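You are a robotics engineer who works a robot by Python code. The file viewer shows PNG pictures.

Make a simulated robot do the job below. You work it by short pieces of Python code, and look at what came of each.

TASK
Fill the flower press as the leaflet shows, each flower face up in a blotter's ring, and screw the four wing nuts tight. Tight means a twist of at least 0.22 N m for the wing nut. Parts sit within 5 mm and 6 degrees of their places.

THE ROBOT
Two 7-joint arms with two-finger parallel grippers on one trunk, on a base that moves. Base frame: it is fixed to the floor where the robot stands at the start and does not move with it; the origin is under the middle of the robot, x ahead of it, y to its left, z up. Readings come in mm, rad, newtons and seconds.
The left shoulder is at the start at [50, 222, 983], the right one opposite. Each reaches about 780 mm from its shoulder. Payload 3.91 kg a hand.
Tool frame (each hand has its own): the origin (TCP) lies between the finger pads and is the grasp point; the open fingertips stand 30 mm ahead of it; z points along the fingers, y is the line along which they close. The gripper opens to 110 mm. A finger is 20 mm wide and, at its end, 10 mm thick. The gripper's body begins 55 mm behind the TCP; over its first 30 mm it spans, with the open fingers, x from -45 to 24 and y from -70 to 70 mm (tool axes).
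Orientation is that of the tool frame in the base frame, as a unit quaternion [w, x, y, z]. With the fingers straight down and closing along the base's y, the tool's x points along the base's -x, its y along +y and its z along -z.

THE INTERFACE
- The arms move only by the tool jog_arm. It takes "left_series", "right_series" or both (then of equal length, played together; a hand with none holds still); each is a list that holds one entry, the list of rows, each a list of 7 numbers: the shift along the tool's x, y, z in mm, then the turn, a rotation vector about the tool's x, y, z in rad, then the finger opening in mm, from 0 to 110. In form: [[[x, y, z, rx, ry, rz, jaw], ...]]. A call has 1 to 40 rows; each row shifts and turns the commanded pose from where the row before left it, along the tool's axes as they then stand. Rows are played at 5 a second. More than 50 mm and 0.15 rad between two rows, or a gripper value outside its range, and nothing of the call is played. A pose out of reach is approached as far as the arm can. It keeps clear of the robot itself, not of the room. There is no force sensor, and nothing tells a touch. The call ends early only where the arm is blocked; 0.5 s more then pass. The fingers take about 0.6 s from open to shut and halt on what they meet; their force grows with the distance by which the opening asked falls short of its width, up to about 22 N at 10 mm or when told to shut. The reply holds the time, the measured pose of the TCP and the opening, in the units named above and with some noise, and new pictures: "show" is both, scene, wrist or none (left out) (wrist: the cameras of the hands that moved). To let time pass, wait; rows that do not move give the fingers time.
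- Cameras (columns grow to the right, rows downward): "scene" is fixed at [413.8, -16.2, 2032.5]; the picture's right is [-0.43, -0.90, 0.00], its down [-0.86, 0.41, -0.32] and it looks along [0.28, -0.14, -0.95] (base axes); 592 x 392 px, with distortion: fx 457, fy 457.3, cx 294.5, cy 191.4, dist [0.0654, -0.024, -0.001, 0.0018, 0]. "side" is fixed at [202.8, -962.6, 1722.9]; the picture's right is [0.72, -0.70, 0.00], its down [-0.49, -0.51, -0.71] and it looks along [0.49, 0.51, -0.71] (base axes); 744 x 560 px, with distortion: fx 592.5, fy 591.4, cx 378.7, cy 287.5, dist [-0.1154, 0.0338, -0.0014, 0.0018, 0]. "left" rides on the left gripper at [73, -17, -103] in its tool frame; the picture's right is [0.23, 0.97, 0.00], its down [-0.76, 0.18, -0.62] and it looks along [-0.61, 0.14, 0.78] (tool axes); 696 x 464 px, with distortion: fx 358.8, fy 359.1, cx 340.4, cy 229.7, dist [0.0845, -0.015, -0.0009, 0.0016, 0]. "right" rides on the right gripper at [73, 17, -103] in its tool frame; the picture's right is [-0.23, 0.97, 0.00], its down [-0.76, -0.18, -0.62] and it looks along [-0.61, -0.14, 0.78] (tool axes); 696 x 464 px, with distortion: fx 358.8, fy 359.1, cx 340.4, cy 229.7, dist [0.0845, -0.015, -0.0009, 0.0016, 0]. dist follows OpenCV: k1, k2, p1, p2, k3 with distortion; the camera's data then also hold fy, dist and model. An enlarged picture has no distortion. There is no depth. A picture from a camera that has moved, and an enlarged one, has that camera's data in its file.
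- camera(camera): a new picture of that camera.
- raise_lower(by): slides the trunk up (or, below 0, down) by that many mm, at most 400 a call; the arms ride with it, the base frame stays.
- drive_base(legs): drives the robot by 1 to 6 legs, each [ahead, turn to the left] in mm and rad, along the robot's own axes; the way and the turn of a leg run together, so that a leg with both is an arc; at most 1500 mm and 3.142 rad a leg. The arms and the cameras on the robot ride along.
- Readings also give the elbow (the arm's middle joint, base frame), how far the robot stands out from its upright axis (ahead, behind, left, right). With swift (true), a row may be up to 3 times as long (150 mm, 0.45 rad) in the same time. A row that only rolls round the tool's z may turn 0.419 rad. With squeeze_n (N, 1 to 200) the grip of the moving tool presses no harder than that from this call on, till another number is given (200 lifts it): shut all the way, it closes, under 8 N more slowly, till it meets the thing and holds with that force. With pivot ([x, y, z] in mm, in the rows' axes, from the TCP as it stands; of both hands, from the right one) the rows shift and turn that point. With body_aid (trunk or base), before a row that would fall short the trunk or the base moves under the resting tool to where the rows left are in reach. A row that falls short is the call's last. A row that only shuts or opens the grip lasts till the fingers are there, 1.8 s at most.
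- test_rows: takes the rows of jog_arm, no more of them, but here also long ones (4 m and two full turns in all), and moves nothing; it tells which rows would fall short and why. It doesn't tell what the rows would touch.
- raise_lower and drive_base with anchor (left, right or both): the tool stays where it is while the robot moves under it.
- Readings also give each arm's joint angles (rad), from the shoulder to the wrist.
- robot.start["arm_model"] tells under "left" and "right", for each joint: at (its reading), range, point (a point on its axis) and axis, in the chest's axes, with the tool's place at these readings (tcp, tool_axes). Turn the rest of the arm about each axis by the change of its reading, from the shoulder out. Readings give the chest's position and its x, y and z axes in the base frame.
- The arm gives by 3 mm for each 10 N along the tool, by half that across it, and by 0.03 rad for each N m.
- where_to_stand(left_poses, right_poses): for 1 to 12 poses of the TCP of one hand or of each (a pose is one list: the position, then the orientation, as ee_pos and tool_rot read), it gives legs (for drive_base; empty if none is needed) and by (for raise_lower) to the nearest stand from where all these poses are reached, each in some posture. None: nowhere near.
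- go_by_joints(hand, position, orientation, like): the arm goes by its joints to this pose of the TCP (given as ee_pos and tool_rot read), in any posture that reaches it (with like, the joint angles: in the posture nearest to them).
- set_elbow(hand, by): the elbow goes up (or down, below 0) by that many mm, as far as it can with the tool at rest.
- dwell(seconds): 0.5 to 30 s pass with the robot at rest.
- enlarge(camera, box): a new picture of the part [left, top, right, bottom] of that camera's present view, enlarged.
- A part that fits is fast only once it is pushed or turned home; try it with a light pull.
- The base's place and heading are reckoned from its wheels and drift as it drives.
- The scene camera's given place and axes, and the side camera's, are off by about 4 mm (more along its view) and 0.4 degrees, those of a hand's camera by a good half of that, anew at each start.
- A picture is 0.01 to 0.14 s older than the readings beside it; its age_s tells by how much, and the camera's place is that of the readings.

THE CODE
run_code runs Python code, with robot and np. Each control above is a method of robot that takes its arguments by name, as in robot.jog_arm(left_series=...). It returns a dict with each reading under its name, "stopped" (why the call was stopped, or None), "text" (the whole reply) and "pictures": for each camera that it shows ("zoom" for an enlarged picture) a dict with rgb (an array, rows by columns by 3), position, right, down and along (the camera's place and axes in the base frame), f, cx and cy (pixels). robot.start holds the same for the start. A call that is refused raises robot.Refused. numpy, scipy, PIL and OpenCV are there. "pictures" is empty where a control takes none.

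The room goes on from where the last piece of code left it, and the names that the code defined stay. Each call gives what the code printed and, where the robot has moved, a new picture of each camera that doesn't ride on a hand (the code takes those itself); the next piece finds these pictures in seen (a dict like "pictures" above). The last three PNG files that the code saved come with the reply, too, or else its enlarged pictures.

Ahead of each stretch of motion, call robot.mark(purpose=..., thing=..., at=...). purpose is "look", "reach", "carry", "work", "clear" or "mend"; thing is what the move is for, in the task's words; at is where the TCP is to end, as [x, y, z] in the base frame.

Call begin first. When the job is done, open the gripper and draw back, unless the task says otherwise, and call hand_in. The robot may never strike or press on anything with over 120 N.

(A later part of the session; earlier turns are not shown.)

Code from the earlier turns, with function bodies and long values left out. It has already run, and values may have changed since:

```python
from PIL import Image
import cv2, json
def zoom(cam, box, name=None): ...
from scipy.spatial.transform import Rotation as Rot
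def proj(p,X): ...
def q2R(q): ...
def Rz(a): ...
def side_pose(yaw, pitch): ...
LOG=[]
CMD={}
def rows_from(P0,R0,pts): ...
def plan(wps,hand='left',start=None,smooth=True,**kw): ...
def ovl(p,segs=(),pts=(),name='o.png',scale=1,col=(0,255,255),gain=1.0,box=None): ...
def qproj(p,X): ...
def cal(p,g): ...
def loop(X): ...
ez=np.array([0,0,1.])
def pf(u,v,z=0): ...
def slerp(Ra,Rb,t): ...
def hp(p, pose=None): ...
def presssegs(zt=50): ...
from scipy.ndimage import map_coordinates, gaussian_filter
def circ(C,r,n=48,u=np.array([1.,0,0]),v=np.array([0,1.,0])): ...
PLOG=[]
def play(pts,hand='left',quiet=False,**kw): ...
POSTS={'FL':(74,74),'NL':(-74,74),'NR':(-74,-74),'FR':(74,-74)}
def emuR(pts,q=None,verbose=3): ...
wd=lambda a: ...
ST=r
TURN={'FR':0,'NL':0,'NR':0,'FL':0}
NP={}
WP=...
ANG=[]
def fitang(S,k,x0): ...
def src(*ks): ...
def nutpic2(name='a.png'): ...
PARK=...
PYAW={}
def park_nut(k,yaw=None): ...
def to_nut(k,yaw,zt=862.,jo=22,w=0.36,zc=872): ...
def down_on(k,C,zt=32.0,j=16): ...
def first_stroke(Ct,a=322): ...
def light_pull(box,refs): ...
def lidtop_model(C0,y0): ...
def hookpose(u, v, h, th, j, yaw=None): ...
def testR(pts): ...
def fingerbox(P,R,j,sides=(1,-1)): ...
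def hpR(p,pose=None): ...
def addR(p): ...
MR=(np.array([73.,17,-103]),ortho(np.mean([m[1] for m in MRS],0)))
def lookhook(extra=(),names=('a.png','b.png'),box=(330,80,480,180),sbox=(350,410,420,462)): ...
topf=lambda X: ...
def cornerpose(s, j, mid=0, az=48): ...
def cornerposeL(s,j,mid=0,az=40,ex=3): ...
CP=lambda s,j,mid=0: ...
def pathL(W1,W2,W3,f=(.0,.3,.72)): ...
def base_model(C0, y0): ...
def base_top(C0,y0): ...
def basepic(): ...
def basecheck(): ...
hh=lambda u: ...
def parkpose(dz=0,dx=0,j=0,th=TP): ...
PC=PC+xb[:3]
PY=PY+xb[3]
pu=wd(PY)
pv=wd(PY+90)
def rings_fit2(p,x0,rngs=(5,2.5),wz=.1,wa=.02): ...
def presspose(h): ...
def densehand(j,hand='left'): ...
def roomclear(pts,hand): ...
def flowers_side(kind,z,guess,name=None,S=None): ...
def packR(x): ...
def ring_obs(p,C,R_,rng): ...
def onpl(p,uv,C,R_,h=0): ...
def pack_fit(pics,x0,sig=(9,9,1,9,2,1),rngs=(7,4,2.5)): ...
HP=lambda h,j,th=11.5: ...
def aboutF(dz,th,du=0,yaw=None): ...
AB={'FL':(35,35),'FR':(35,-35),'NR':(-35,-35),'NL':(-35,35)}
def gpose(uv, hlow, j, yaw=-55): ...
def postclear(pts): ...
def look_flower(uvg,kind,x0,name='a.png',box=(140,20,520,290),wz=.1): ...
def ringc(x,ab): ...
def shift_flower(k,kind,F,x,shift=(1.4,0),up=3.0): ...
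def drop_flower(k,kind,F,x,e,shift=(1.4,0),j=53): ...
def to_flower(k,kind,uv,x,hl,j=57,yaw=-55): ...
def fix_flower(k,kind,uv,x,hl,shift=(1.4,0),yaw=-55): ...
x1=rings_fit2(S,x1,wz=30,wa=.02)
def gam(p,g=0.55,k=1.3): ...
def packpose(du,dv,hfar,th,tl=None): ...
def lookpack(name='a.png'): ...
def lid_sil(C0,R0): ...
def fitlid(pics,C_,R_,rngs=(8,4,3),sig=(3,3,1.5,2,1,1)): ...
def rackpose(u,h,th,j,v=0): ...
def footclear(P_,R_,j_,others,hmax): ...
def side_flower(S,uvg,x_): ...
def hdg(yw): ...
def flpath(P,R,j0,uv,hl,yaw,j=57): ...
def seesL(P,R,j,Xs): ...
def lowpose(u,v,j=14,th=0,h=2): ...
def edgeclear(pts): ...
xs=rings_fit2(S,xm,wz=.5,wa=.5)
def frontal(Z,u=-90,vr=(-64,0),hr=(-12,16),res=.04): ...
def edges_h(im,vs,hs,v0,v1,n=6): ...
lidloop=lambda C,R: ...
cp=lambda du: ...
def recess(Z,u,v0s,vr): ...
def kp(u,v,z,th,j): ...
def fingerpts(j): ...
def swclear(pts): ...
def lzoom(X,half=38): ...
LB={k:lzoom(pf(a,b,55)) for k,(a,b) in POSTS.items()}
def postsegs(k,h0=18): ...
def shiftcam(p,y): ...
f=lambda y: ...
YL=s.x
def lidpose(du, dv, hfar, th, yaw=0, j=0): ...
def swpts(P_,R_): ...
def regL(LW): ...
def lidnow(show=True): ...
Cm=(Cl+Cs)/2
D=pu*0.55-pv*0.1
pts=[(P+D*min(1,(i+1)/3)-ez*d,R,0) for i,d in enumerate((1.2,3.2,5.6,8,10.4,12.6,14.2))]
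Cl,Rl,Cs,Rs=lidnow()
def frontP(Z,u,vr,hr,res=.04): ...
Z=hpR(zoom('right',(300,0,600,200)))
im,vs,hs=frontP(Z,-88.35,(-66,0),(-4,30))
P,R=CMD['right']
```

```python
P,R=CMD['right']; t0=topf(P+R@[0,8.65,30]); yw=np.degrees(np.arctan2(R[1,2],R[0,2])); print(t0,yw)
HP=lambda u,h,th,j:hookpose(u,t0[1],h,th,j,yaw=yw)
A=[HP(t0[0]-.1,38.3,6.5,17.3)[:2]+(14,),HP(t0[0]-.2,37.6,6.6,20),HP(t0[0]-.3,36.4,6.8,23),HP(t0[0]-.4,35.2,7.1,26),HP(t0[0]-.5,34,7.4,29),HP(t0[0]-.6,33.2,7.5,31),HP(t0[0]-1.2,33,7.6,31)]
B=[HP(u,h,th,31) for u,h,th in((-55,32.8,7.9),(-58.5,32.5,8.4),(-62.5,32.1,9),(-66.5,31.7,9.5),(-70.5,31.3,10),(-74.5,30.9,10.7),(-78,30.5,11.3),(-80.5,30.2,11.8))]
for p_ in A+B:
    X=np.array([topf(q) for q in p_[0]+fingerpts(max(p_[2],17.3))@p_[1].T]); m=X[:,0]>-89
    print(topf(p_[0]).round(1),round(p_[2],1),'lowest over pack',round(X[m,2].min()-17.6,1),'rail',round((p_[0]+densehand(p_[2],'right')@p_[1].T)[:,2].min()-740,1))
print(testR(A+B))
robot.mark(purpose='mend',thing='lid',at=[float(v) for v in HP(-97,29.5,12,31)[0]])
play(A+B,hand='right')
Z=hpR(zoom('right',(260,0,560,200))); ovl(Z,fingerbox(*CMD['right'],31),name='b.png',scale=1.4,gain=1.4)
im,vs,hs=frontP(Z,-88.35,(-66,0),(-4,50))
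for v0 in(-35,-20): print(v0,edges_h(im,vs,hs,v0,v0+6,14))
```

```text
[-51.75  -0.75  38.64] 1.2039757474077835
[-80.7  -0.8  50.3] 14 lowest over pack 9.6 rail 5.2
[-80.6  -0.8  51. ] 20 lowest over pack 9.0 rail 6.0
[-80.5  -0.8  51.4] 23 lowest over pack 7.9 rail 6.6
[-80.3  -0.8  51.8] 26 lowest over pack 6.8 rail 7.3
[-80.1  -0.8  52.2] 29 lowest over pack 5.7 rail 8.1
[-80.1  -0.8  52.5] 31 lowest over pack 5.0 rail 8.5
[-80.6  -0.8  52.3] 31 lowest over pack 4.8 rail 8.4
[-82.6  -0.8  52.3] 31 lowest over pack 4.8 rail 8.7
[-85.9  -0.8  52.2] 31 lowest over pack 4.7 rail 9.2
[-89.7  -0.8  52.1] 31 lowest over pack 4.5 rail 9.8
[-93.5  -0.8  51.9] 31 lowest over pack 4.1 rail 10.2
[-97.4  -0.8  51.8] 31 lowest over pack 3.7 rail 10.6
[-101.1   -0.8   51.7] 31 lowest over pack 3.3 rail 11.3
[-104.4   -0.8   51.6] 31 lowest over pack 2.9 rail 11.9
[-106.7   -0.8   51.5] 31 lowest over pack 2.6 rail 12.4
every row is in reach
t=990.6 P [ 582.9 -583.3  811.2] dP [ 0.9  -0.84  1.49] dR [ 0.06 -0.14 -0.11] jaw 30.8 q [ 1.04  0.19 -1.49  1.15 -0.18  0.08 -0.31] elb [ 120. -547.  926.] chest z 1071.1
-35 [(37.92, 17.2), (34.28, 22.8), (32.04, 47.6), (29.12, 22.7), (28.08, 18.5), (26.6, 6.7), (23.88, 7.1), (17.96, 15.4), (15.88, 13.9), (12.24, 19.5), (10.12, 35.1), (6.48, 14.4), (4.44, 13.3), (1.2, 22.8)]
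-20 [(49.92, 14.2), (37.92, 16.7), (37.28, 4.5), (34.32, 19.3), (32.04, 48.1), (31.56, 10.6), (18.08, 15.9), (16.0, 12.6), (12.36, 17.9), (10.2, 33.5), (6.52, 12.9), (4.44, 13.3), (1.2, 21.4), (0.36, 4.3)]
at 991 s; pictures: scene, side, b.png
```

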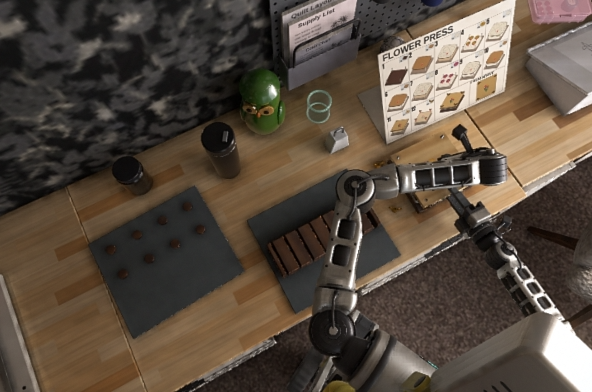

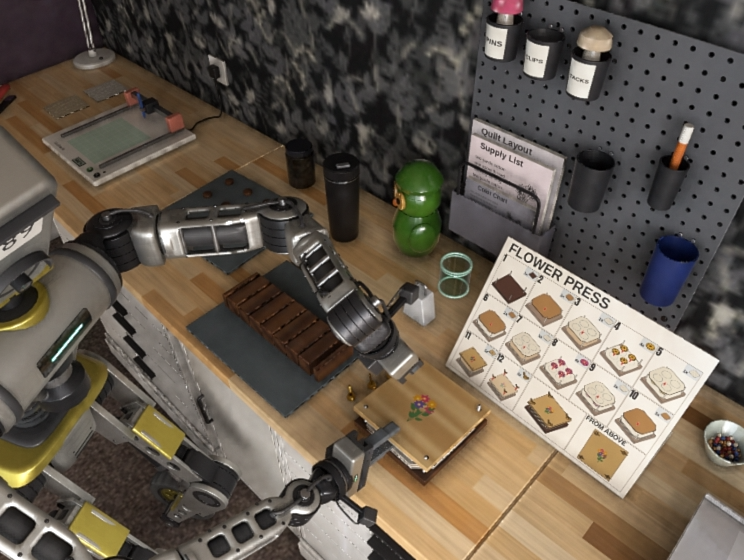

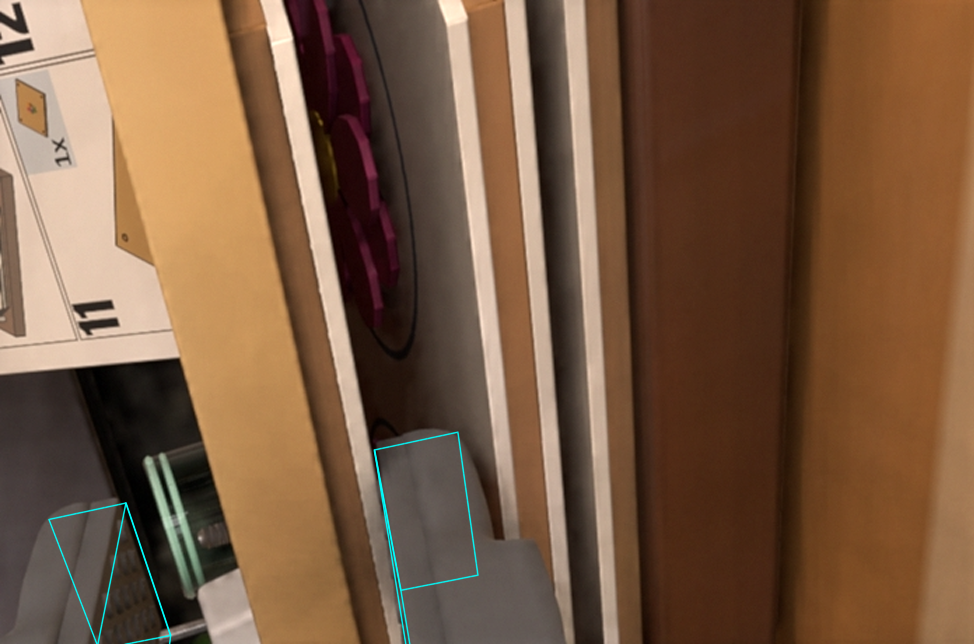

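```python
Cc_=[HP(u,h,th,31) for u,h,th in((-82,29.6,12.3),(-83.6,29.1,12.8),(-85.2,28.9,13.2),(-86.6,28.8,13.5),(-87.8,28.7,13.6),(-89,28.3,13.6),(-90,27.6,13.6),(-91.2,27.0,13.6),(-93,26.8,13.5),(-96,26.8,13.3),(-99,27,13))]
play(Cc_,hand='right')
Z=hpR(zoom('right',(260,0,560,200))); ovl(Z,fingerbox(*CMD['right'],31),name='c.png',scale=1.4,gain=1.4)
im,vs,hs=frontP(Z,-88.35,(-66,0),(-4,50))
for v0 in(-35,-20): print(v0,edges_h(im,vs,hs,v0,v0+6,14))
LW=shiftcam(hp(zoom('left',(120,0,570,300))),YL); Ls=[shiftcam(hp(zoom('left',LB[k])),YL) for k in LB]
Cl,Rl=fitlid([LW],pf(0,0,33),side_pose(PY,0),rngs=(9,5),sig=(3,3,2,2,1,1)); Cl,Rl=fitlid(Ls+[LW],Cl,Rl,rngs=(7,4),sig=(2,2,2,1,1,1)); print(topf(Cl))
ovl(LW,lidloop(Cl,Rl)+[s for a,b in POSTS.values() for s in loop(circ(pf(a,b,49.5),2))],name='a.png',scale=1.3)
S=cal(zoom('side',[345,350,505,490]),'side'); ovl(S,presssegs(49.5),name='b.png',scale=1.3)
```

```text
t=993.3 P [ 563.9 -581.9  808.2] dP [-0.06  0.89  1.15] dR [ 0.02 -0.26 -0.05] jaw 30.3 q [ 1.05  0.26 -1.52  1.24 -0.17  0.05 -0.29] elb [ 102. -556.  927.] chest z 1071.1
-35 [(48.28, 10.0), (45.56, 6.5), (44.92, 6.1), (44.6, 6.3), (27.76, 13.6), (24.44, 21.1), (22.2, 36.5), (18.44, 15.0), (16.36, 12.5), (12.76, 16.3), (10.72, 33.1), (7.12, 14.0), (5.08, 13.3), (1.8, 17.9)]
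-20 [(48.44, 19.6), (45.6, 5.9), (45.2, 5.7), (27.72, 13.6), (24.4, 18.3), (22.16, 34.8), (20.32, 4.4), (18.52, 15.2), (16.44, 11.5), (12.84, 15.4), (10.76, 32.5), (7.16, 12.9), (5.12, 12.2), (1.84, 17.0)]
fit [ 0.18 -0.65 -2.05  0.11 -0.1   0.03] n [193] med 0.68
lid [ 688.85 -580.35  789.15] yaw 1.14 tilt 0.1 roll 0.03
fit [-0.17 -0.28  0.15 -0.02 -0.01  0.03] n [32, 31, 31, 34, 185] med 0.79
lid [ 688.67 -580.63  789.31] yaw 1.13 tilt 0.12 roll 0.06
[-0.01 -0.93 31.11]
at 993 s; pictures: scene, side, c.png, a.png, b.png
```

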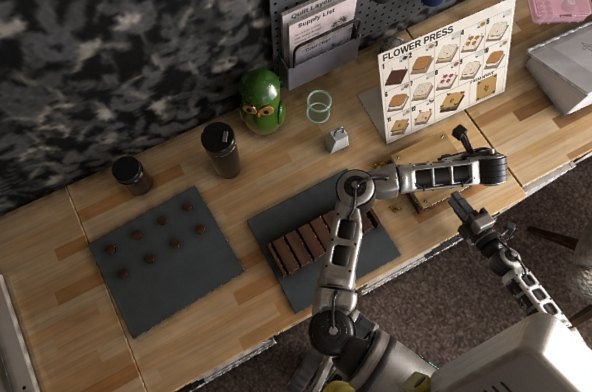

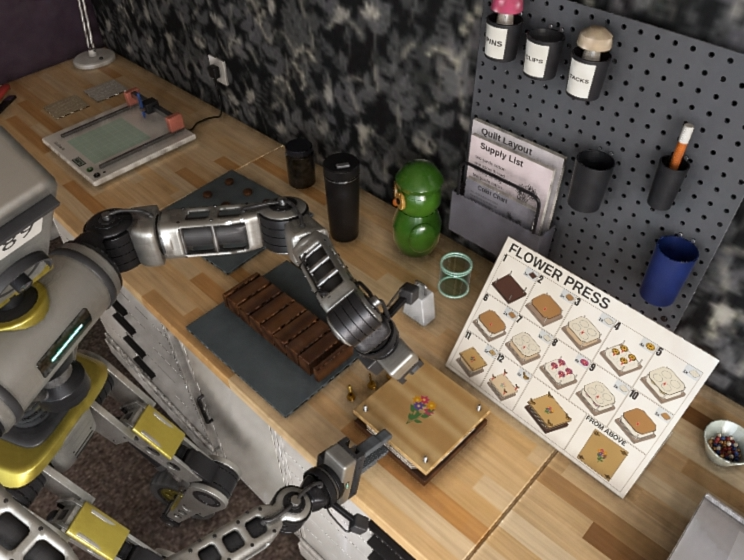

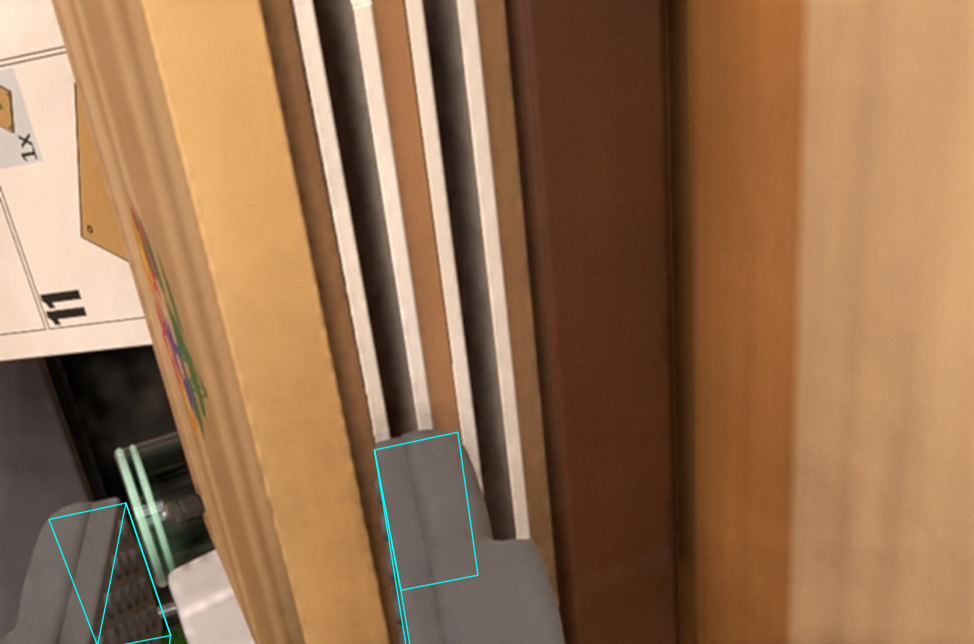

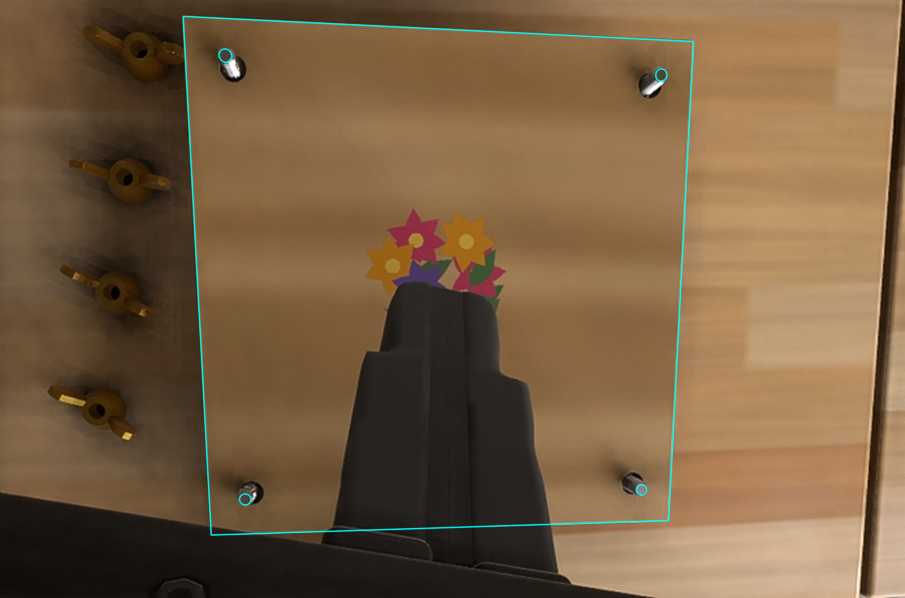

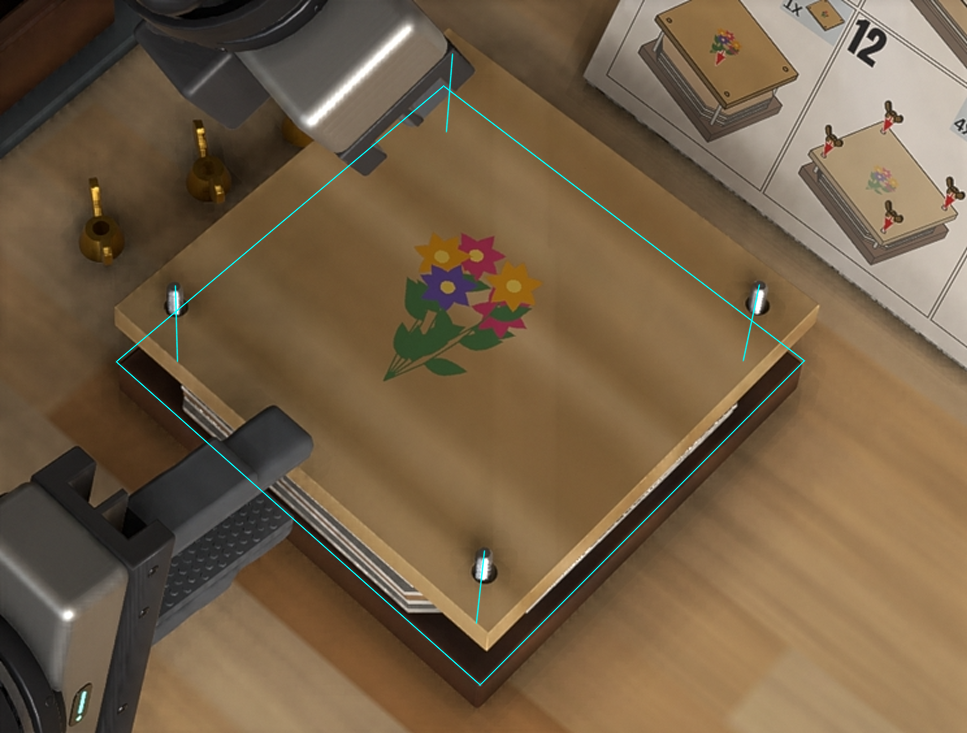

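```python
print(NP,PARK,PYAW,TURN,WP)
for t,o in ANG: print(t,{k:v[2] for k,v in o.items()})
prevR=None
for i,(pts_,q0,r) in enumerate(PLOG):
    t=r['time_s']; P_,R_,j_=pts_[-1]
    if R_[2,2]<-0.995 and P_[2]<860 and P_[1]<-470 and 400<t<760:
        k=min(NP,key=lambda k:np.linalg.norm(NP[k][:2]-P_[:2])); Rm=q2R(r['left_tool_rot']); lag=np.degrees(Rot.from_matrix(Rm@R_.T).as_rotvec())[2]
        print(i,t,k,len(pts_),'z',round(P_[2],1),round(r['left_ee_pos'][2]-P_[2],1),'j',round(j_),'open',r['left_opening'],'lag',round(lag,1),'q7',round(np.degrees(q0[6])),round(np.degrees(r['left_joint angles'][6])))
```

```text
{'NL': array([ 630.46, -503.01,    0.  ]), 'FL': array([ 773.58, -536.12,    0.  ]), 'NR': array([ 596.89, -646.17,    0.  ]), 'FR': array([ 735.64, -676.92,    0.  ])} {'FR': array([ 735. , -450. ,  783.3]), 'FL': array([ 782. , -455. ,  783.3]), 'NL': array([ 688. , -443. ,  783.3]), 'NR': array([ 641. , -435. ,  783.3])} {'FR': 262, 'FL': 262, 'NL': 242, 'NR': 238} {'FR': 700, 'NL': 389.0, 'NR': 614, 'FL': 0} {'NL': array([ 625.75, -509.  ,  809.  ]), 'FL': array([ 771.18, -537.15,  809.  ]), 'NR': array([ 597.44, -654.55,  809.  ]), 'FR': array([ 742.9, -682.3,  808. ])}
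501.7 {'FR': np.float64(166.28), 'NR': np.float64(105.59), 'FL': np.float64(125.85)}
511.1 {'FR': np.float64(-0.72), 'NR': np.float64(105.28), 'FL': np.float64(125.31)}
623.5 {'NL': np.float64(44.16), 'NR': np.float64(47.14), 'FL': np.float64(123.32)}
107 406.9 FL 34 z 840.1 0.7 j 0 open 2.6 lag -0.0 q7 -161 -160
113 427.9 FR 4 z 852.4 -1.5 j 0 open 2.8 lag 0.1 q7 153 153
114 428.7 FR 2 z 850.0 -1.5 j 0 open 2.8 lag 0.1 q7 153 152
115 432.8 FR 19 z 844.6 -1.0 j 0 open 2.8 lag 0.1 q7 152 -156
116 436.8 FR 17 z 844.0 -0.1 j 44 open 44.4 lag -0.0 q7 -156 162
117 441.1 FR 18 z 841.5 0.8 j 0 open 2.6 lag -0.4 q7 162 -156
118 449.3 FR 34 z 840.6 -0.1 j 0 open 2.6 lag -0.3 q7 -156 -156
119 457.5 FR 34 z 840.4 0.1 j 0 open 2.6 lag -0.2 q7 -156 -156
120 461.7 FR 17 z 840.6 -0.5 j 44 open 44.1 lag -0.1 q7 -156 161
121 463.7 FR 7 z 840.3 -0.3 j 3 open 3.4 lag -0.2 q7 161 65
122 464.8 FR 4 z 840.2 -0.1 j 3 open 3.4 lag -0.2 q7 65 32
123 466.0 FR 4 z 840.1 -0.1 j 3 open 3.4 lag -0.2 q7 32 -2
124 467.2 FR 4 z 840.0 0.0 j 3 open 3.4 lag -0.2 q7 -2 -37
125 468.3 FR 4 z 839.9 0.1 j 3 open 3.4 lag -0.4 q7 -37 -72
126 469.5 FR 4 z 839.8 0.2 j 3 open 3.4 lag -0.5 q7 -72 -106
127 470.7 FR 4 z 839.7 0.3 j 3 open 3.4 lag -0.1 q7 -106 -141
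128 471.8 FR 2 z 839.6 0.4 j 3 open 3.4 lag -0.4 q7 -141 -161
129 476.0 FR 17 z 839.6 -0.0 j 44 open 43.7 lag 0.3 q7 -161 161
130 476.9 FR 2 z 839.6 0.5 j 3 open 3.7 lag -0.2 q7 161 161
131 478.6 FR 4 z 839.5 1.9 j 3 open 3.0 lag 0.0 q7 161 129
132 480.1 FR 4 z 839.4 2.0 j 3 open 3.2 lag -0.2 q7 129 94
133 481.6 FR 4 z 839.3 0.6 j 3 open 4.4 lag -0.0 q7 94 61
134 482.8 FR 4 z 839.2 0.6 j 3 open 5.2 lag -0.1 q7 61 28
135 484.7 FR 4 z 839.1 0.6 j 3 open 6.1 lag 0.0 q7 28 -6
136 486.2 FR 4 z 839.0 1.1 j 3 open 6.8 lag 0.2 q7 -6 -41
137 487.5 FR 4 z 839.0 1.0 j 3 open 8.4 lag 0.5 q7 -41 -75
138 488.9 FR 4 z 838.9 1.0 j 3 open 9.8 lag 0.4 q7 -75 -111
139 493.9 FR 3 z 838.8 1.2 j 3 open 10.5 lag 0.6 q7 -111 -135
140 501.7 NL 19 z 857.0 2.6 j 30 open 30.0 lag -0.1 q7 -135 21
141 504.0 NL 3 z 841.1 -1.1 j 26 open 25.9 lag 0.3 q7 21 21
142 504.8 NL 3 z 842.6 -2.0 j 3 open 3.4 lag 0.3 q7 21 21
143 506.2 NL 5 z 842.4 -1.6 j 3 open 5.6 lag -0.0 q7 21 -23
144 507.8 NL 5 z 842.3 -1.6 j 3 open 6.3 lag 0.5 q7 -23 -67
145 509.4 NL 5 z 842.2 -1.4 j 3 open 5.8 lag 0.2 q7 -67 -112
146 511.1 NL 5 z 842.1 0.9 j 3 open 5.5 lag 0.3 q7 -112 -157
147 525.5 NL 17 z 842.1 -0.8 j 44 open 43.6 lag -0.0 q7 -157 161
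148 526.9 NL 2 z 840.9 -0.7 j 3 open 5.2 lag -0.1 q7 161 161
149 528.7 NL 7 z 840.6 0.0 j 3 open 8.5 lag 0.5 q7 161 58
150 533.3 NL 1 z 838.0 3.7 j 3 open 3.4 lag 0.1 q7 58 58
151 534.6 NL 4 z 837.9 3.6 j 3 open 7.2 lag 0.4 q7 58 25
152 535.9 NL 4 z 837.8 3.5 j 3 open 13.0 lag 1.2 q7 25 -5
153 546.5 NR 15 z 859.0 1.6 j 40 open 40.0 lag 0.0 q7 -5 172
154 559.3 NR 3 z 841.4 -0.9 j 40 open 40.0 lag 0.1 q7 172 170
155 563.5 NR 17 z 840.5 0.5 j 3 open 3.6 lag -0.1 q7 170 -150
156 567.6 NR 17 z 840.5 -1.1 j 44 open 43.6 lag 0.3 q7 -150 167
157 568.1 NR 1 z 840.5 0.5 j 3 open 3.7 lag 0.3 q7 167 167
158 571.2 NR 12 z 839.9 -0.8 j 3 open 8.1 lag 0.0 q7 167 -43
159 577.5 NR 11 z 840.4 -1.1 j 3 open 4.8 lag 0.3 q7 -43 156
160 582.1 FR 18 z 859.0 -0.8 j 44 open 43.6 lag 0.1 q7 156 -151
161 583.1 FR 3 z 839.0 1.5 j 44 open 43.6 lag -0.2 q7 -151 -153
162 587.3 FR 16 z 839.9 0.2 j 5 open 6.2 lag -0.2 q7 -153 155
163 595.6 FR 34 z 840.9 0.3 j 0 open 2.5 lag -0.1 q7 155 155
164 603.8 FR 34 z 841.9 3.0 j 0 open 2.5 lag -0.1 q7 155 155
165 611.8 FR 34 z 842.9 1.4 j 0 open 2.5 lag 0.1 q7 155 155
166 620.1 FR 34 z 843.9 1.3 j 0 open 2.5 lag 0.4 q7 155 155
167 620.7 FR 2 z 846.9 2.2 j 0 open 2.5 lag -0.1 q7 155 162
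170 629.3 FL 4 z 840.2 1.8 j 16 open 16.1 lag 0.2 q7 -158 -158
171 633.1 FL 17 z 839.3 3.0 j 0 open 2.7 lag 0.1 q7 -158 160
172 641.4 FL 34 z 840.3 2.5 j 0 open 2.7 lag 0.4 q7 160 161
173 649.4 FL 34 z 841.3 1.4 j 0 open 2.7 lag 0.1 q7 161 161
174 657.4 FL 34 z 842.7 2.5 j 0 open 2.7 lag 0.1 q7 161 161
175 658.1 FL 2 z 845.7 1.4 j 0 open 2.7 lag 0.1 q7 161 161
178 665.2 NL 4 z 839.9 0.6 j 16 open 15.7 lag 0.3 q7 -30 -29
179 668.0 NL 11 z 840.4 2.4 j 0 open 2.8 lag 0.2 q7 -29 158
180 676.1 NL 34 z 841.4 2.1 j 0 open 2.8 lag 0.5 q7 158 159
181 684.1 NL 34 z 842.4 1.6 j 0 open 2.8 lag 0.1 q7 159 158
182 692.1 NL 34 z 843.4 1.3 j 0 open 2.8 lag -0.0 q7 158 158
183 700.4 NL 34 z 844.4 2.5 j 0 open 2.8 lag 0.1 q7 158 158
184 701.1 NL 2 z 847.4 0.3 j 0 open 2.8 lag -0.0 q7 158 158
187 708.0 NR 4 z 839.3 0.0 j 16 open 15.9 lag 0.1 q7 -24 -23
188 710.9 NR 11 z 839.8 0.3 j 0 open 2.7 lag 0.4 q7 -23 159
189 718.9 NR 34 z 840.8 1.5 j 0 open 2.7 lag -0.1 q7 159 158
190 727.0 NR 34 z 841.8 0.7 j 0 open 2.7 lag 0.3 q7 158 159
191 735.0 NR 34 z 842.8 1.7 j 0 open 2.7 lag 0.4 q7 159 159
192 743.2 NR 34 z 843.8 1.5 j 0 open 2.7 lag -0.1 q7 159 158
193 743.9 NR 2 z 846.8 2.2 j 0 open 2.7 lag 0.1 q7 158 158
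at 993 s; pictures: none, as the robot has not moved
```

```python
for h,(P_,R_),r in LOG:
    t=r['time_s']
    if 300<t<790 and (h=='right'):
        print(t,h,P_.round(),'dir',R_[:,2].round(2),'y',R_[:,1].round(2),np.round(r['right_joint angles'],2),r['robot x, y, heading'],round(r['chest position'][2]))
last=None
for h,(P_,R_),r in LOG:
    t=r['time_s']
    if 300<t<790 and h=='left':
        key=(tuple(np.round(np.array(r['right_ee_pos'])/15)),)
        if key!=last: print('L',t,'left',P_.round(),np.round(r['left_joint angles'],2),'| right',np.round(r['right_ee_pos']),q2R(r['right_tool_rot'])[:,2].round(2),q2R(r['right_tool_rot'])[:,1].round(2),r['robot x, y, heading'],round(r['chest position'][2]))
        last=key
print({k:v for k,v in ST.items() if k not in('text','pictures')})
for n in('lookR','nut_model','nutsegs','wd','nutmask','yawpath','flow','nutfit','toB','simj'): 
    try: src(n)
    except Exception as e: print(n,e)
```

```text
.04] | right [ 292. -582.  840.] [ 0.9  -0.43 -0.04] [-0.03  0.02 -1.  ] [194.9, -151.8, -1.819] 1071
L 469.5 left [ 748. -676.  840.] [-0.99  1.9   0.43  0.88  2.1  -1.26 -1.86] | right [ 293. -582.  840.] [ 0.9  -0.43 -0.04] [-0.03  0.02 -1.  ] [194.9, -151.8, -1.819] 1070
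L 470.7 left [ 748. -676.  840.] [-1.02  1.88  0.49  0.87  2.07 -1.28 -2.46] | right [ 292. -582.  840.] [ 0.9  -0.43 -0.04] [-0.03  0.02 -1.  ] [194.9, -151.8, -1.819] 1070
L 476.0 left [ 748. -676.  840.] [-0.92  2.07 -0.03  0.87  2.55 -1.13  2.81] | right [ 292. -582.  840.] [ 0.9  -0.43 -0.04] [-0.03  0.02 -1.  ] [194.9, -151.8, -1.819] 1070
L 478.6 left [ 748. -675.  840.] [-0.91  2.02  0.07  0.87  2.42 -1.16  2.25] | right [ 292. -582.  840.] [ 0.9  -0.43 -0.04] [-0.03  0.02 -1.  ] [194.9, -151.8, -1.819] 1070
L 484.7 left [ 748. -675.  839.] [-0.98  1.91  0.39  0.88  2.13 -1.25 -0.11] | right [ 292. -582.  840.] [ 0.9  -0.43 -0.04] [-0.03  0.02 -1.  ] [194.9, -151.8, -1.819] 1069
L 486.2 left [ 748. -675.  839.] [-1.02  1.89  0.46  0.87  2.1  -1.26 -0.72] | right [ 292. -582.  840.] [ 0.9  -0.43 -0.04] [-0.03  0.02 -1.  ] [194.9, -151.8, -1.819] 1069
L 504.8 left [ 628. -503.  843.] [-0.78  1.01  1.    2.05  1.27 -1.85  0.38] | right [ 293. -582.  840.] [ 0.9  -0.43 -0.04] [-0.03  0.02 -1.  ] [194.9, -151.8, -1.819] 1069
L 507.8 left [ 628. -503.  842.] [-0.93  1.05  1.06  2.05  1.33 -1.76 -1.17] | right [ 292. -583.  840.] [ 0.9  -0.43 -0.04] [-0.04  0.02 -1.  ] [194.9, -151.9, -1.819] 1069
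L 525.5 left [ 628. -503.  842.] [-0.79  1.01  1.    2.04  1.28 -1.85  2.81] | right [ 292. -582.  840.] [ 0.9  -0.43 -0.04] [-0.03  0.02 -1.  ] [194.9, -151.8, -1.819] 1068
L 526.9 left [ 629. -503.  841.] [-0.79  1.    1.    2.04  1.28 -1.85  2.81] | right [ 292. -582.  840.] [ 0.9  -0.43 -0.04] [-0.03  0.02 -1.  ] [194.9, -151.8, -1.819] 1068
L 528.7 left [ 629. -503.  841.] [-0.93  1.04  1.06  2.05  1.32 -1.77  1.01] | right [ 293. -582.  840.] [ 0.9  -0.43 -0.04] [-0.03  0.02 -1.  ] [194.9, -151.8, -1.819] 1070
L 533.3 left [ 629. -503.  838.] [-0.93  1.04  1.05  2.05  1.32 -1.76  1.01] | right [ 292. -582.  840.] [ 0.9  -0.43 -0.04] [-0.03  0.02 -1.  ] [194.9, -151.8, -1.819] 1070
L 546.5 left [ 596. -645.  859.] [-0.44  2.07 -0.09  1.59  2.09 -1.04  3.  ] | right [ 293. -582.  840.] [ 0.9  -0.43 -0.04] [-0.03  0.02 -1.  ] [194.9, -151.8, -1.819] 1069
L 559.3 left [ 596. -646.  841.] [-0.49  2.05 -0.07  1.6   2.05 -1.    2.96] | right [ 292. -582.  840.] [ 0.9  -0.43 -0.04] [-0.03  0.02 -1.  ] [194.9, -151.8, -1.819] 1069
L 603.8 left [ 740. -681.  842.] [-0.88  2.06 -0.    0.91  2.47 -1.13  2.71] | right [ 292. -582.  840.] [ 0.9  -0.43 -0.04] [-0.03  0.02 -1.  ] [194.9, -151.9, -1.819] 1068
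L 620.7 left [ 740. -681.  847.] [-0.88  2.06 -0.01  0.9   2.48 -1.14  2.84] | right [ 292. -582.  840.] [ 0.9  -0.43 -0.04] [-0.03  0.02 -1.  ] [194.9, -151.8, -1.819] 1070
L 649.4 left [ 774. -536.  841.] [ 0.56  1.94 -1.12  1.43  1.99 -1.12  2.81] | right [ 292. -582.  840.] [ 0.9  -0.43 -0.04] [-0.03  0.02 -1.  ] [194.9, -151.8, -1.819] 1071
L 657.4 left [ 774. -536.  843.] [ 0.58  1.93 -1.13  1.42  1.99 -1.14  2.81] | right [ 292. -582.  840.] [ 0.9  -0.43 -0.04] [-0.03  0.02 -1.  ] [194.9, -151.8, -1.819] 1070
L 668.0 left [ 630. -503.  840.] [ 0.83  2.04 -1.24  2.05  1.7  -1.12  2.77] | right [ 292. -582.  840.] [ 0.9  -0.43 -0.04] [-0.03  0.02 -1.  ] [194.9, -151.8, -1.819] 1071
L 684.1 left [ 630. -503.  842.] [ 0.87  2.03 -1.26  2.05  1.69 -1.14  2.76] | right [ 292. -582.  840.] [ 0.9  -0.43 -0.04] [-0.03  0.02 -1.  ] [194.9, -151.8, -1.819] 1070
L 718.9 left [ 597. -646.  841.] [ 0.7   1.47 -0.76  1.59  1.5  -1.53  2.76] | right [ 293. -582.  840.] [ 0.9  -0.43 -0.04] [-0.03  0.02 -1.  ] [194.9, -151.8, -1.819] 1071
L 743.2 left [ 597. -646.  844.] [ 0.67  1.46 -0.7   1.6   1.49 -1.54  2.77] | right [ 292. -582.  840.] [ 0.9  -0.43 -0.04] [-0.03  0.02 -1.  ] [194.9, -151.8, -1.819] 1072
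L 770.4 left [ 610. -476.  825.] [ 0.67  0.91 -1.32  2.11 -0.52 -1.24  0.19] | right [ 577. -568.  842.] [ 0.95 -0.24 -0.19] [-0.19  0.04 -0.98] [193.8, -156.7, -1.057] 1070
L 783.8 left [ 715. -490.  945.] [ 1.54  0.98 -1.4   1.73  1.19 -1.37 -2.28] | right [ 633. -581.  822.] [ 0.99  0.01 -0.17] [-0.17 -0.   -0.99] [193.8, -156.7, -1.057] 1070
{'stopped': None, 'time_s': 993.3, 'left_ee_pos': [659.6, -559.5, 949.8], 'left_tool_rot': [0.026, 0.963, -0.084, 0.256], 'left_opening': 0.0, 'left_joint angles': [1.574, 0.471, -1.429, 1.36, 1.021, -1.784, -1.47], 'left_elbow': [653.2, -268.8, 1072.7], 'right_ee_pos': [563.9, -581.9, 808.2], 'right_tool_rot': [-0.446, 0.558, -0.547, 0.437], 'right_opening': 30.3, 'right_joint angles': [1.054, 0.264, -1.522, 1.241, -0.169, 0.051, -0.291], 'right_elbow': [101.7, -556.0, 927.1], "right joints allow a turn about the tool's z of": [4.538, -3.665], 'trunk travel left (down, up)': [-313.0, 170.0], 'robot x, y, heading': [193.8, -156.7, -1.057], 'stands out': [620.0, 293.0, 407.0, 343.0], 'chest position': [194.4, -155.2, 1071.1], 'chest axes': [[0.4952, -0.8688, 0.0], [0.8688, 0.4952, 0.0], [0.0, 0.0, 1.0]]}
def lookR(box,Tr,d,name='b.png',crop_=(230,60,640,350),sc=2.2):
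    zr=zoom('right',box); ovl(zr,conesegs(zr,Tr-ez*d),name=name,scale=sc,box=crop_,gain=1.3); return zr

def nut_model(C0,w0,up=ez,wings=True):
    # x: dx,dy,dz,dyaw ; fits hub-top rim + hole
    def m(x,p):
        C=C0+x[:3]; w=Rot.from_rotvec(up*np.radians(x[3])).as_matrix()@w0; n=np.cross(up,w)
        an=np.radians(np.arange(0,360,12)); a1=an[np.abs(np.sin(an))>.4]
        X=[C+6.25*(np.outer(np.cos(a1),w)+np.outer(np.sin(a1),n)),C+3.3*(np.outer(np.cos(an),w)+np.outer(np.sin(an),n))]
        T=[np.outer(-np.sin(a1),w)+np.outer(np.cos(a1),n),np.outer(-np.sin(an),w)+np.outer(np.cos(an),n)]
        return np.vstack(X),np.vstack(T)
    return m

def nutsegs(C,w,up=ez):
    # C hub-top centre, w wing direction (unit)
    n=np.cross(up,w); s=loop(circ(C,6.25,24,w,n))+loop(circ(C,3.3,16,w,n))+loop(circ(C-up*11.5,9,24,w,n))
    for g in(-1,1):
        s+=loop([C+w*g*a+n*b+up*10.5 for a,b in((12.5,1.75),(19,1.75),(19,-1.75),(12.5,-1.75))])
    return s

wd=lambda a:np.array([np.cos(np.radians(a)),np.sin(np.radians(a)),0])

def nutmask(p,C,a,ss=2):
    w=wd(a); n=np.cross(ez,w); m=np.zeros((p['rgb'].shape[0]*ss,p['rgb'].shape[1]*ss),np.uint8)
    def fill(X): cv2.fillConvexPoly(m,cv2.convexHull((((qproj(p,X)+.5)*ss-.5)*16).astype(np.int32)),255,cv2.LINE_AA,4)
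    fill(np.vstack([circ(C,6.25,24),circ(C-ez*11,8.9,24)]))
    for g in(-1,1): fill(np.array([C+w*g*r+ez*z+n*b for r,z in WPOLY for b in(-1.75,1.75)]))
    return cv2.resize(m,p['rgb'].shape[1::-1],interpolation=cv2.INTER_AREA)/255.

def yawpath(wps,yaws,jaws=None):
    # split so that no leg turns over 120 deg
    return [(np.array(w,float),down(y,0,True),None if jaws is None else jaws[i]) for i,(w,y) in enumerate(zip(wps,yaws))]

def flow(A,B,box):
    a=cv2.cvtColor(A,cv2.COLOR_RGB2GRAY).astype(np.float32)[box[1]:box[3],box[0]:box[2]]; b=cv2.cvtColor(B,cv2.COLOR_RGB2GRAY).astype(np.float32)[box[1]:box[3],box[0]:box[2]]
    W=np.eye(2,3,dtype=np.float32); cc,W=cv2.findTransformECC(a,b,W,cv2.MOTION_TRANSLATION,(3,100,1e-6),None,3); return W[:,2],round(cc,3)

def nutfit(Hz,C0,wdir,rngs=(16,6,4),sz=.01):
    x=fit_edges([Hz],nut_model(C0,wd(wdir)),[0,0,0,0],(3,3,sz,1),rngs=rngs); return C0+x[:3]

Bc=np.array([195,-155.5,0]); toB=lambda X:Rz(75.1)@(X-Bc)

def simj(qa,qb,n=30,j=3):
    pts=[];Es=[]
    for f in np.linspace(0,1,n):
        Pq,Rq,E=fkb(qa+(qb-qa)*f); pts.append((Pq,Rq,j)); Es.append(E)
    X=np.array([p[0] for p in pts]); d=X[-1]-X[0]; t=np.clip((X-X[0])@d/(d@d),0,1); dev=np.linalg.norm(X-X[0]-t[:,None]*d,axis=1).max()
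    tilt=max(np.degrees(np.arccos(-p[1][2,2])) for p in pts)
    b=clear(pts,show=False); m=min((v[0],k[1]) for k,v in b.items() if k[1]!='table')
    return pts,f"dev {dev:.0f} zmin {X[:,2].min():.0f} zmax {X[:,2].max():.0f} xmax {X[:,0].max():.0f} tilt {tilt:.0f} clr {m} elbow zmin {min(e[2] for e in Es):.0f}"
at 993 s; pictures: none, as the robot has not moved
```

```python
BC=np.array([193.8,-156.7,0]); DT=np.degrees(-1.819+1.057); print(DT)
def asif(p):  # the pose as it would stand to the robot after the turn
    return BC+Rz(-DT)@(p[0]-BC),Rz(-DT)@p[1],p[2]
def watchpose(bear,dist,aim=24,h=13.6,j=60,pitch=0):
    Cam=pf(0,0,h)-dist*wd(bear); R_=side_pose(bear-aim,pitch); return Cam-R_@MR[0],R_,j
def edgeclear(pts):
    out=[]
    for P_,R_,j_ in pts:
        X=P_+densehand(j_,'right')@R_.T; edge=485-0.053*(X[:,1]+285); dx=edge-X[:,0]; dz=X[:,2]-740-5*((X[:,0]>503)&(X[:,1]>-388))
        out.append(round(float(np.where((dx>0)&(dz>0),np.hypot(dx,dz),np.maximum(dx,dz)).min()),1))
    return out
P,R=CMD['right']
for bear in(10,0,-10,-20,-30):
    for dist in(290,320,350,380,420):
        W=watchpose(bear,dist); ec=edgeclear([W])[0]
        if ec<12: continue
        a=plan([(P-R[:,2]*70*[1,1,0],R,40),W],hand='right')
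        path=[(BC+Rz(-DT*f)@(W[0]-BC),Rz(-DT*f)@W[1],60) for f in np.linspace(0,1,12)[1:]]
        t=robot.test_rows(right_series=[rows_from(P,R,a+path)])['text']
        o=emuR(a+path,verbose=0)
        print(bear,dist,W[0].round(),'edge',ec,len(a),t[:110],'| q',o[-1][0].round(2),'err',round(o[-1][3],1))
```

```text
-43.65938398896873
10 350 [ 462. -595.  789.] edge 12.0 6 right hand would fall short: row 16, 17 (row 16: the arm would meet the robot's body; short by 24.0 mm and 0.0 | q [ 0.76 -0.4  -1.36  0.56 -0.36  0.54 -0.6 ] err 62.6
10 380 [ 432. -600.  789.] edge 39.0 6 right hand would fall short: row 17 (row 17: the arm would meet the robot's body; short by 20.0 mm and 0.035 r | q [ 0.77 -0.39 -1.37  0.67 -0.37  0.53 -0.56] err 0.0
10 420 [ 393. -607.  789.] edge 78.2 6 every row is in reach | q [ 0.78 -0.25 -1.38  0.82 -0.38  0.53 -0.5 ] err 0.0
0 380 [ 432. -555.  789.] edge 36.6 7 every row is in reach | q [ 0.55 -0.25 -1.33  1.1  -0.51  0.16 -0.59] err 0.0
0 420 [ 392. -555.  789.] edge 76.1 7 every row is in reach | q [ 0.58 -0.11 -1.35  1.24 -0.48  0.14 -0.55] err 0.0
-10 380 [ 441. -511.  789.] edge 27.7 9 every row is in reach | q [ 0.27 -0.25 -1.26  1.28 -0.83 -0.06 -0.56] err 0.0
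-10 420 [ 401. -504.  789.] edge 65.9 9 every row is in reach | q [ 0.3  -0.1  -1.3   1.45 -0.73 -0.1  -0.58] err 0.0
-20 380 [ 456. -469.  789.] edge 13.7 10 every row is in reach | q [ 0.15 -0.28 -1.4   1.31 -1.34 -0.36 -0.14] err 0.0
-20 420 [ 419. -455.  789.] edge 48.2 10 every row is in reach | q [ 0.03 -0.17 -1.3   1.5  -1.23 -0.27 -0.36] err 0.0
-30 420 [ 445. -410.  789.] edge 24.0 11 right hand would fall short: row 15, 16, 17, 18, 19, 20, 21, 22 (row 15: the arm would meet the robot's body;  | q [ 0.09 -0.24 -1.61  1.4  -1.4  -0.74 -0.11] err 0.0
at 993 s; pictures: scene, side
```

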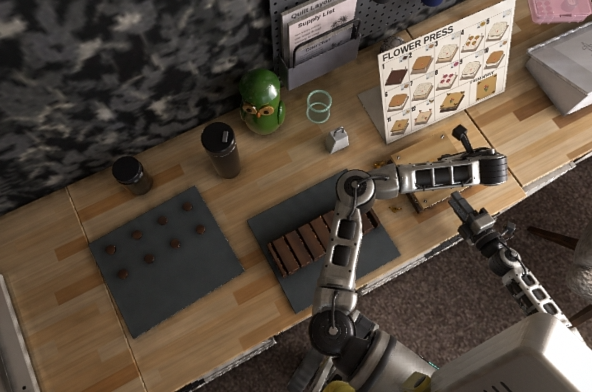

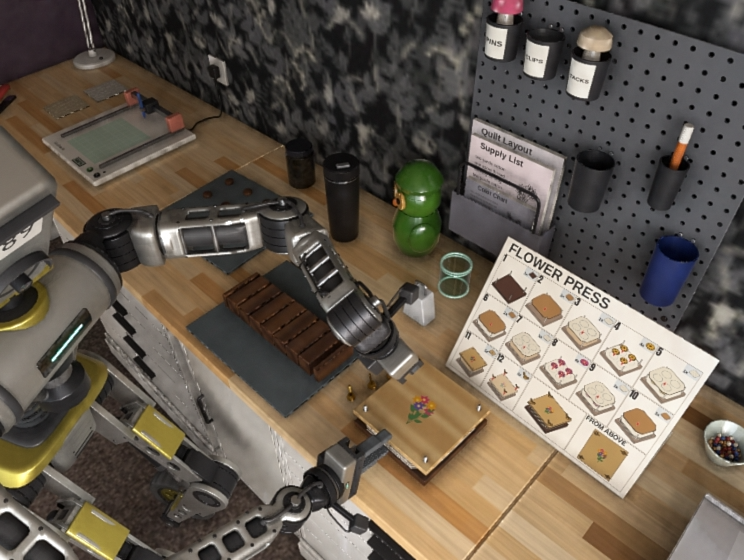

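```python
for bear,aim in((13,20),(13,22),(15,20),(18,20),(22,20)):
    for dist in(260,270,280,290,300,310):
        W=watchpose(bear,dist,aim,j=48); ec=edgeclear([W])[0]
        if ec>=8: print(bear,aim,dist,W[0].round(),ec); break
for bear,aim in((-10,18),(-10,22),(-12,18)):
    for dist in(320,330,340,350,360,370,380):
        W=watchpose(bear,dist,aim,j=48); ec=edgeclear([W])[0]
        if ec>=8:
            a=plan([(P-R[:,2]*70*[1,1,0],R,40),W],hand='right')
            path=[(BC+Rz(-DT*f)@(W[0]-BC),Rz(-DT*f)@W[1],60) for f in np.linspace(0,1,12)[1:]]
            t=robot.test_rows(right_series=[rows_from(P,R,a+path)])['text']; o=emuR(a+path,verbose=0)
            print(bear,aim,dist,W[0].round(),ec,t[:100],o[-1][0].round(2))
```

```text
13 20 290 [ 517. -585.  789.] 9.5
13 22 290 [ 519. -589.  789.] 8.0
15 20 290 [ 518. -591.  789.] 9.8
18 20 290 [ 518. -600.  789.] 9.8
22 20 290 [ 520. -612.  789.] 9.8
-10 18 320 [ 499. -508.  789.] 9.8 right hand would fall short: row 19 (row 19: the arm would meet the robot's body; short by 22.0 mm a [ 0.29 -0.4  -1.23  1.01 -0.81  0.08 -0.63]
-10 18 330 [ 489. -506.  789.] 10.2 every row is in reach [ 0.31 -0.4  -1.26  1.06 -0.78  0.06 -0.61]
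-10 18 340 [ 479. -505.  789.] 11.9 every row is in reach [ 0.32 -0.36 -1.29  1.12 -0.76  0.04 -0.6 ]
-10 18 350 [ 469. -503.  789.] 14.8 every row is in reach [ 0.33 -0.31 -1.31  1.17 -0.73  0.02 -0.6 ]
-10 18 360 [ 459. -501.  789.] 16.0 every row is in reach [ 0.35 -0.27 -1.33  1.22 -0.7   0.   -0.6 ]
-10 18 370 [ 450. -499.  789.] 21.8 every row is in reach [ 0.36 -0.24 -1.34  1.27 -0.68 -0.01 -0.6 ]
-10 18 380 [ 440. -498.  789.] 29.7 every row is in reach [ 0.36 -0.2  -1.35  1.31 -0.66 -0.03 -0.6 ]
-10 22 320 [ 500. -517.  789.] 9.8 right hand would fall short: row 19 (row 19: the arm would meet the robot's body; short by 32.0 mm a [ 0.2  -0.4  -1.13  1.   -0.99  0.08 -0.59]
-10 22 330 [ 490. -515.  789.] 10.0 right hand would fall short: row 19 (row 19: the arm would meet the robot's body; short by 11.0 mm a [ 0.22 -0.4  -1.16  1.04 -0.96  0.06 -0.58]
-10 22 340 [ 480. -513.  789.] 11.8 every row is in reach [ 0.24 -0.4  -1.2   1.09 -0.92  0.03 -0.57]
-10 22 350 [ 470. -512.  789.] 14.8 every row is in reach [ 0.26 -0.36 -1.23  1.15 -0.88  0.01 -0.56]
-10 22 360 [ 460. -510.  789.] 16.1 every row is in reach [ 0.28 -0.31 -1.26  1.2  -0.83 -0.02 -0.57]
-10 22 370 [ 450. -508.  789.] 21.9 every row is in reach [ 0.29 -0.27 -1.28  1.25 -0.8  -0.03 -0.57]
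-10 22 380 [ 440. -506.  789.] 29.8 every row is in reach [ 0.3  -0.23 -1.29  1.29 -0.77 -0.05 -0.58]
-12 18 320 [ 501. -501.  789.] 9.8 right hand would fall short: row 19 (row 19: the arm would meet the robot's body; short by 23.0 mm a [ 0.22 -0.4  -1.2   1.03 -0.94  0.07 -0.59]
-12 18 330 [ 492. -499.  789.] 9.8 every row is in reach [ 0.24 -0.4  -1.23  1.08 -0.91  0.04 -0.58]
-12 18 340 [ 482. -497.  789.] 11.8 every row is in reach [ 0.26 -0.37 -1.26  1.14 -0.86  0.01 -0.57]
-12 18 350 [ 472. -495.  789.] 14.1 every row is in reach [ 0.27 -0.33 -1.29  1.19 -0.83 -0.01 -0.57]
-12 18 360 [ 462. -493.  789.] 15.1 every row is in reach [ 0.29 -0.28 -1.31  1.24 -0.79 -0.03 -0.58]
-12 18 370 [ 452. -491.  789.] 19.6 every row is in reach [ 0.3  -0.25 -1.32  1.29 -0.76 -0.05 -0.58]
-12 18 380 [ 443. -489.  789.] 26.9 every row is in reach [ 0.3  -0.21 -1.34  1.33 -0.74 -0.06 -0.59]
at 993 s; pictures: scene, side
```

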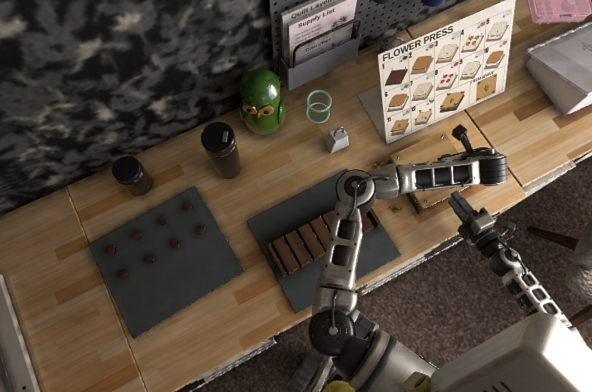

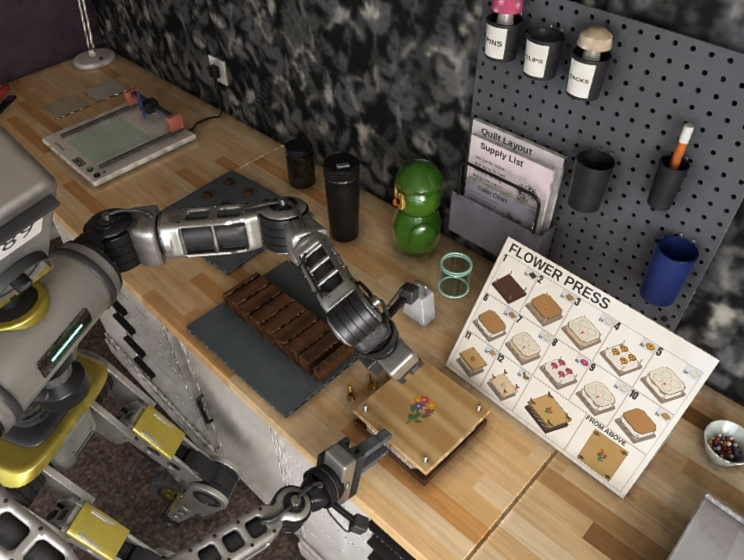

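```python
W1=watchpose(13,296,21,h=14.4,j=50)
P,R=CMD['right']; mid=(P+(W1[0]-P)*[.6,.6,.1],slerp(R,W1[1],.45),42)
pts=plan([mid,W1],hand='right',v=22,acc=7); print(len(pts),testR(pts),edgeclear(pts))
robot.mark(purpose='clear',thing='lid',at=[float(v) for v in W1[0]])
play(pts,hand='right')
Rr=hpR(robot.camera(camera='right')['pictures']['right']); ovl(Rr,presssegs(49.5),name='b.png',scale=1.3,gain=1.3)
def gapview(vr=(-100,100),hr=(-4,42),res=.1,n=3,pose=None):
    # picture of the stack on the upright plane through the press's centre, square to the line of sight
    Rr=hpR(R0_,pose); o=Rr['position']; d=(PC-o)*[1,1,0]; d/=np.linalg.norm(d); e=np.cross(ez,d)
    ss=np.arange(vr[1],vr[0],-res); hs=np.arange(hr[1],hr[0],-res); S_,H=np.meshgrid(ss,hs); X=PC+S_[...,None]*e+H[...,None]*ez
    out=np.zeros((*S_.shape,3)); cuts=np.linspace(vr[0],vr[1],n+1)
    for a,b in zip(cuts[:-1],cuts[1:]):
        m=(ss>=a)&(ss<=b); uv=proj(Rr,X[::20,m][:,::20].reshape(-1,3)); lo=uv.min(0)-4; hi_=uv.max(0)+4; c=(lo+hi_)/2; hh_=max((hi_-lo)[1]/2,(hi_-lo)[0]/3,39)
        y0=int(np.clip(c[1]-hh_,0,464-2*hh_)); box=(int(c[0]-1.5*hh_),y0,int(c[0]-1.5*hh_)+3*int(hh_),y0+2*int(hh_))
        Z=hpR(zoom('right',box),pose); uv=qproj(Z,X[:,m].reshape(-1,3)).reshape(len(hs),m.sum(),2)
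        out[:,m]=np.stack([map_coordinates(Z['rgb'][...,c].astype(float),[uv[...,1],uv[...,0]],order=1) for c in range(3)],-1)
    return dict(im=out,s=ss,h=hs,o=o,d=d,e=e)
R0_=robot.camera(camera='right')['pictures']['right']
def sofG(G,X):
    w=(np.array(X)-G['o']); return (w@G['e'])/(w@G['d'])*((PC-G['o'])@G['d'])
def showG(G,name,flowers=None,gamma=.45):
    im=np.clip(255*(G['im']/255.)**gamma,0,255).astype(np.uint8); im=np.ascontiguousarray(im)
    col=lambda s:int(round((G['s'][0]-s)/(G['s'][0]-G['s'][1]))); row=lambda h:int(round((G['h'][0]-h)/(G['h'][0]-G['h'][1])))
    if flowers:
        for (lay,k),uv in flowers.items():
            X=pf(*uv); w=(X-G['o'])*[1,1,0]; nn=np.cross(ez,w/np.linalg.norm(w)); h0=23 if lay=='p' else 3.8
            for sg in(-1,1):
                c=col(sofG(G,X+sg*nn*23.3)); cv2.line(im,(c,row(h0-1.2)),(c,row(h0+1.2)),(0,255,255) if k[0]=='N' else (0,255,0),1)
    W_=im.shape[1]//2; o=np.vstack([im[:,:W_],im[:,W_:2*W_]]); Image.fromarray(o).save(name)
FLW={}
for k in AB:
    FLW['p',k]=ringc(xs,AB[k])+[0.45,0.4]+{'FL':(1.42,-.92),'FR':(.97,-.96),'NR':(1.45,-.16),'NL':(1.3,-.62)}[k]
    FLW['y',k]=ringc(x1,AB[k])+[1.1,-.65]
G1=gapview(); showG(G1,'a.png',FLW)
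```

```text
5 every row is in reach [13.9, 20.3, 25.8, 16.2, 9.6]
t=995.1 P [ 513.1 -587.   790.4] dP [0.69 1.34 0.8 ] dR [-0.12 -0.11 -0.02] jaw 50.6 q [ 0.55  0.27 -0.97  1.36 -0.39  0.13 -0.6 ] elb [  49. -480.  825.] chest z 1071.1
at 995 s; pictures: scene, side, b.png, a.png
```

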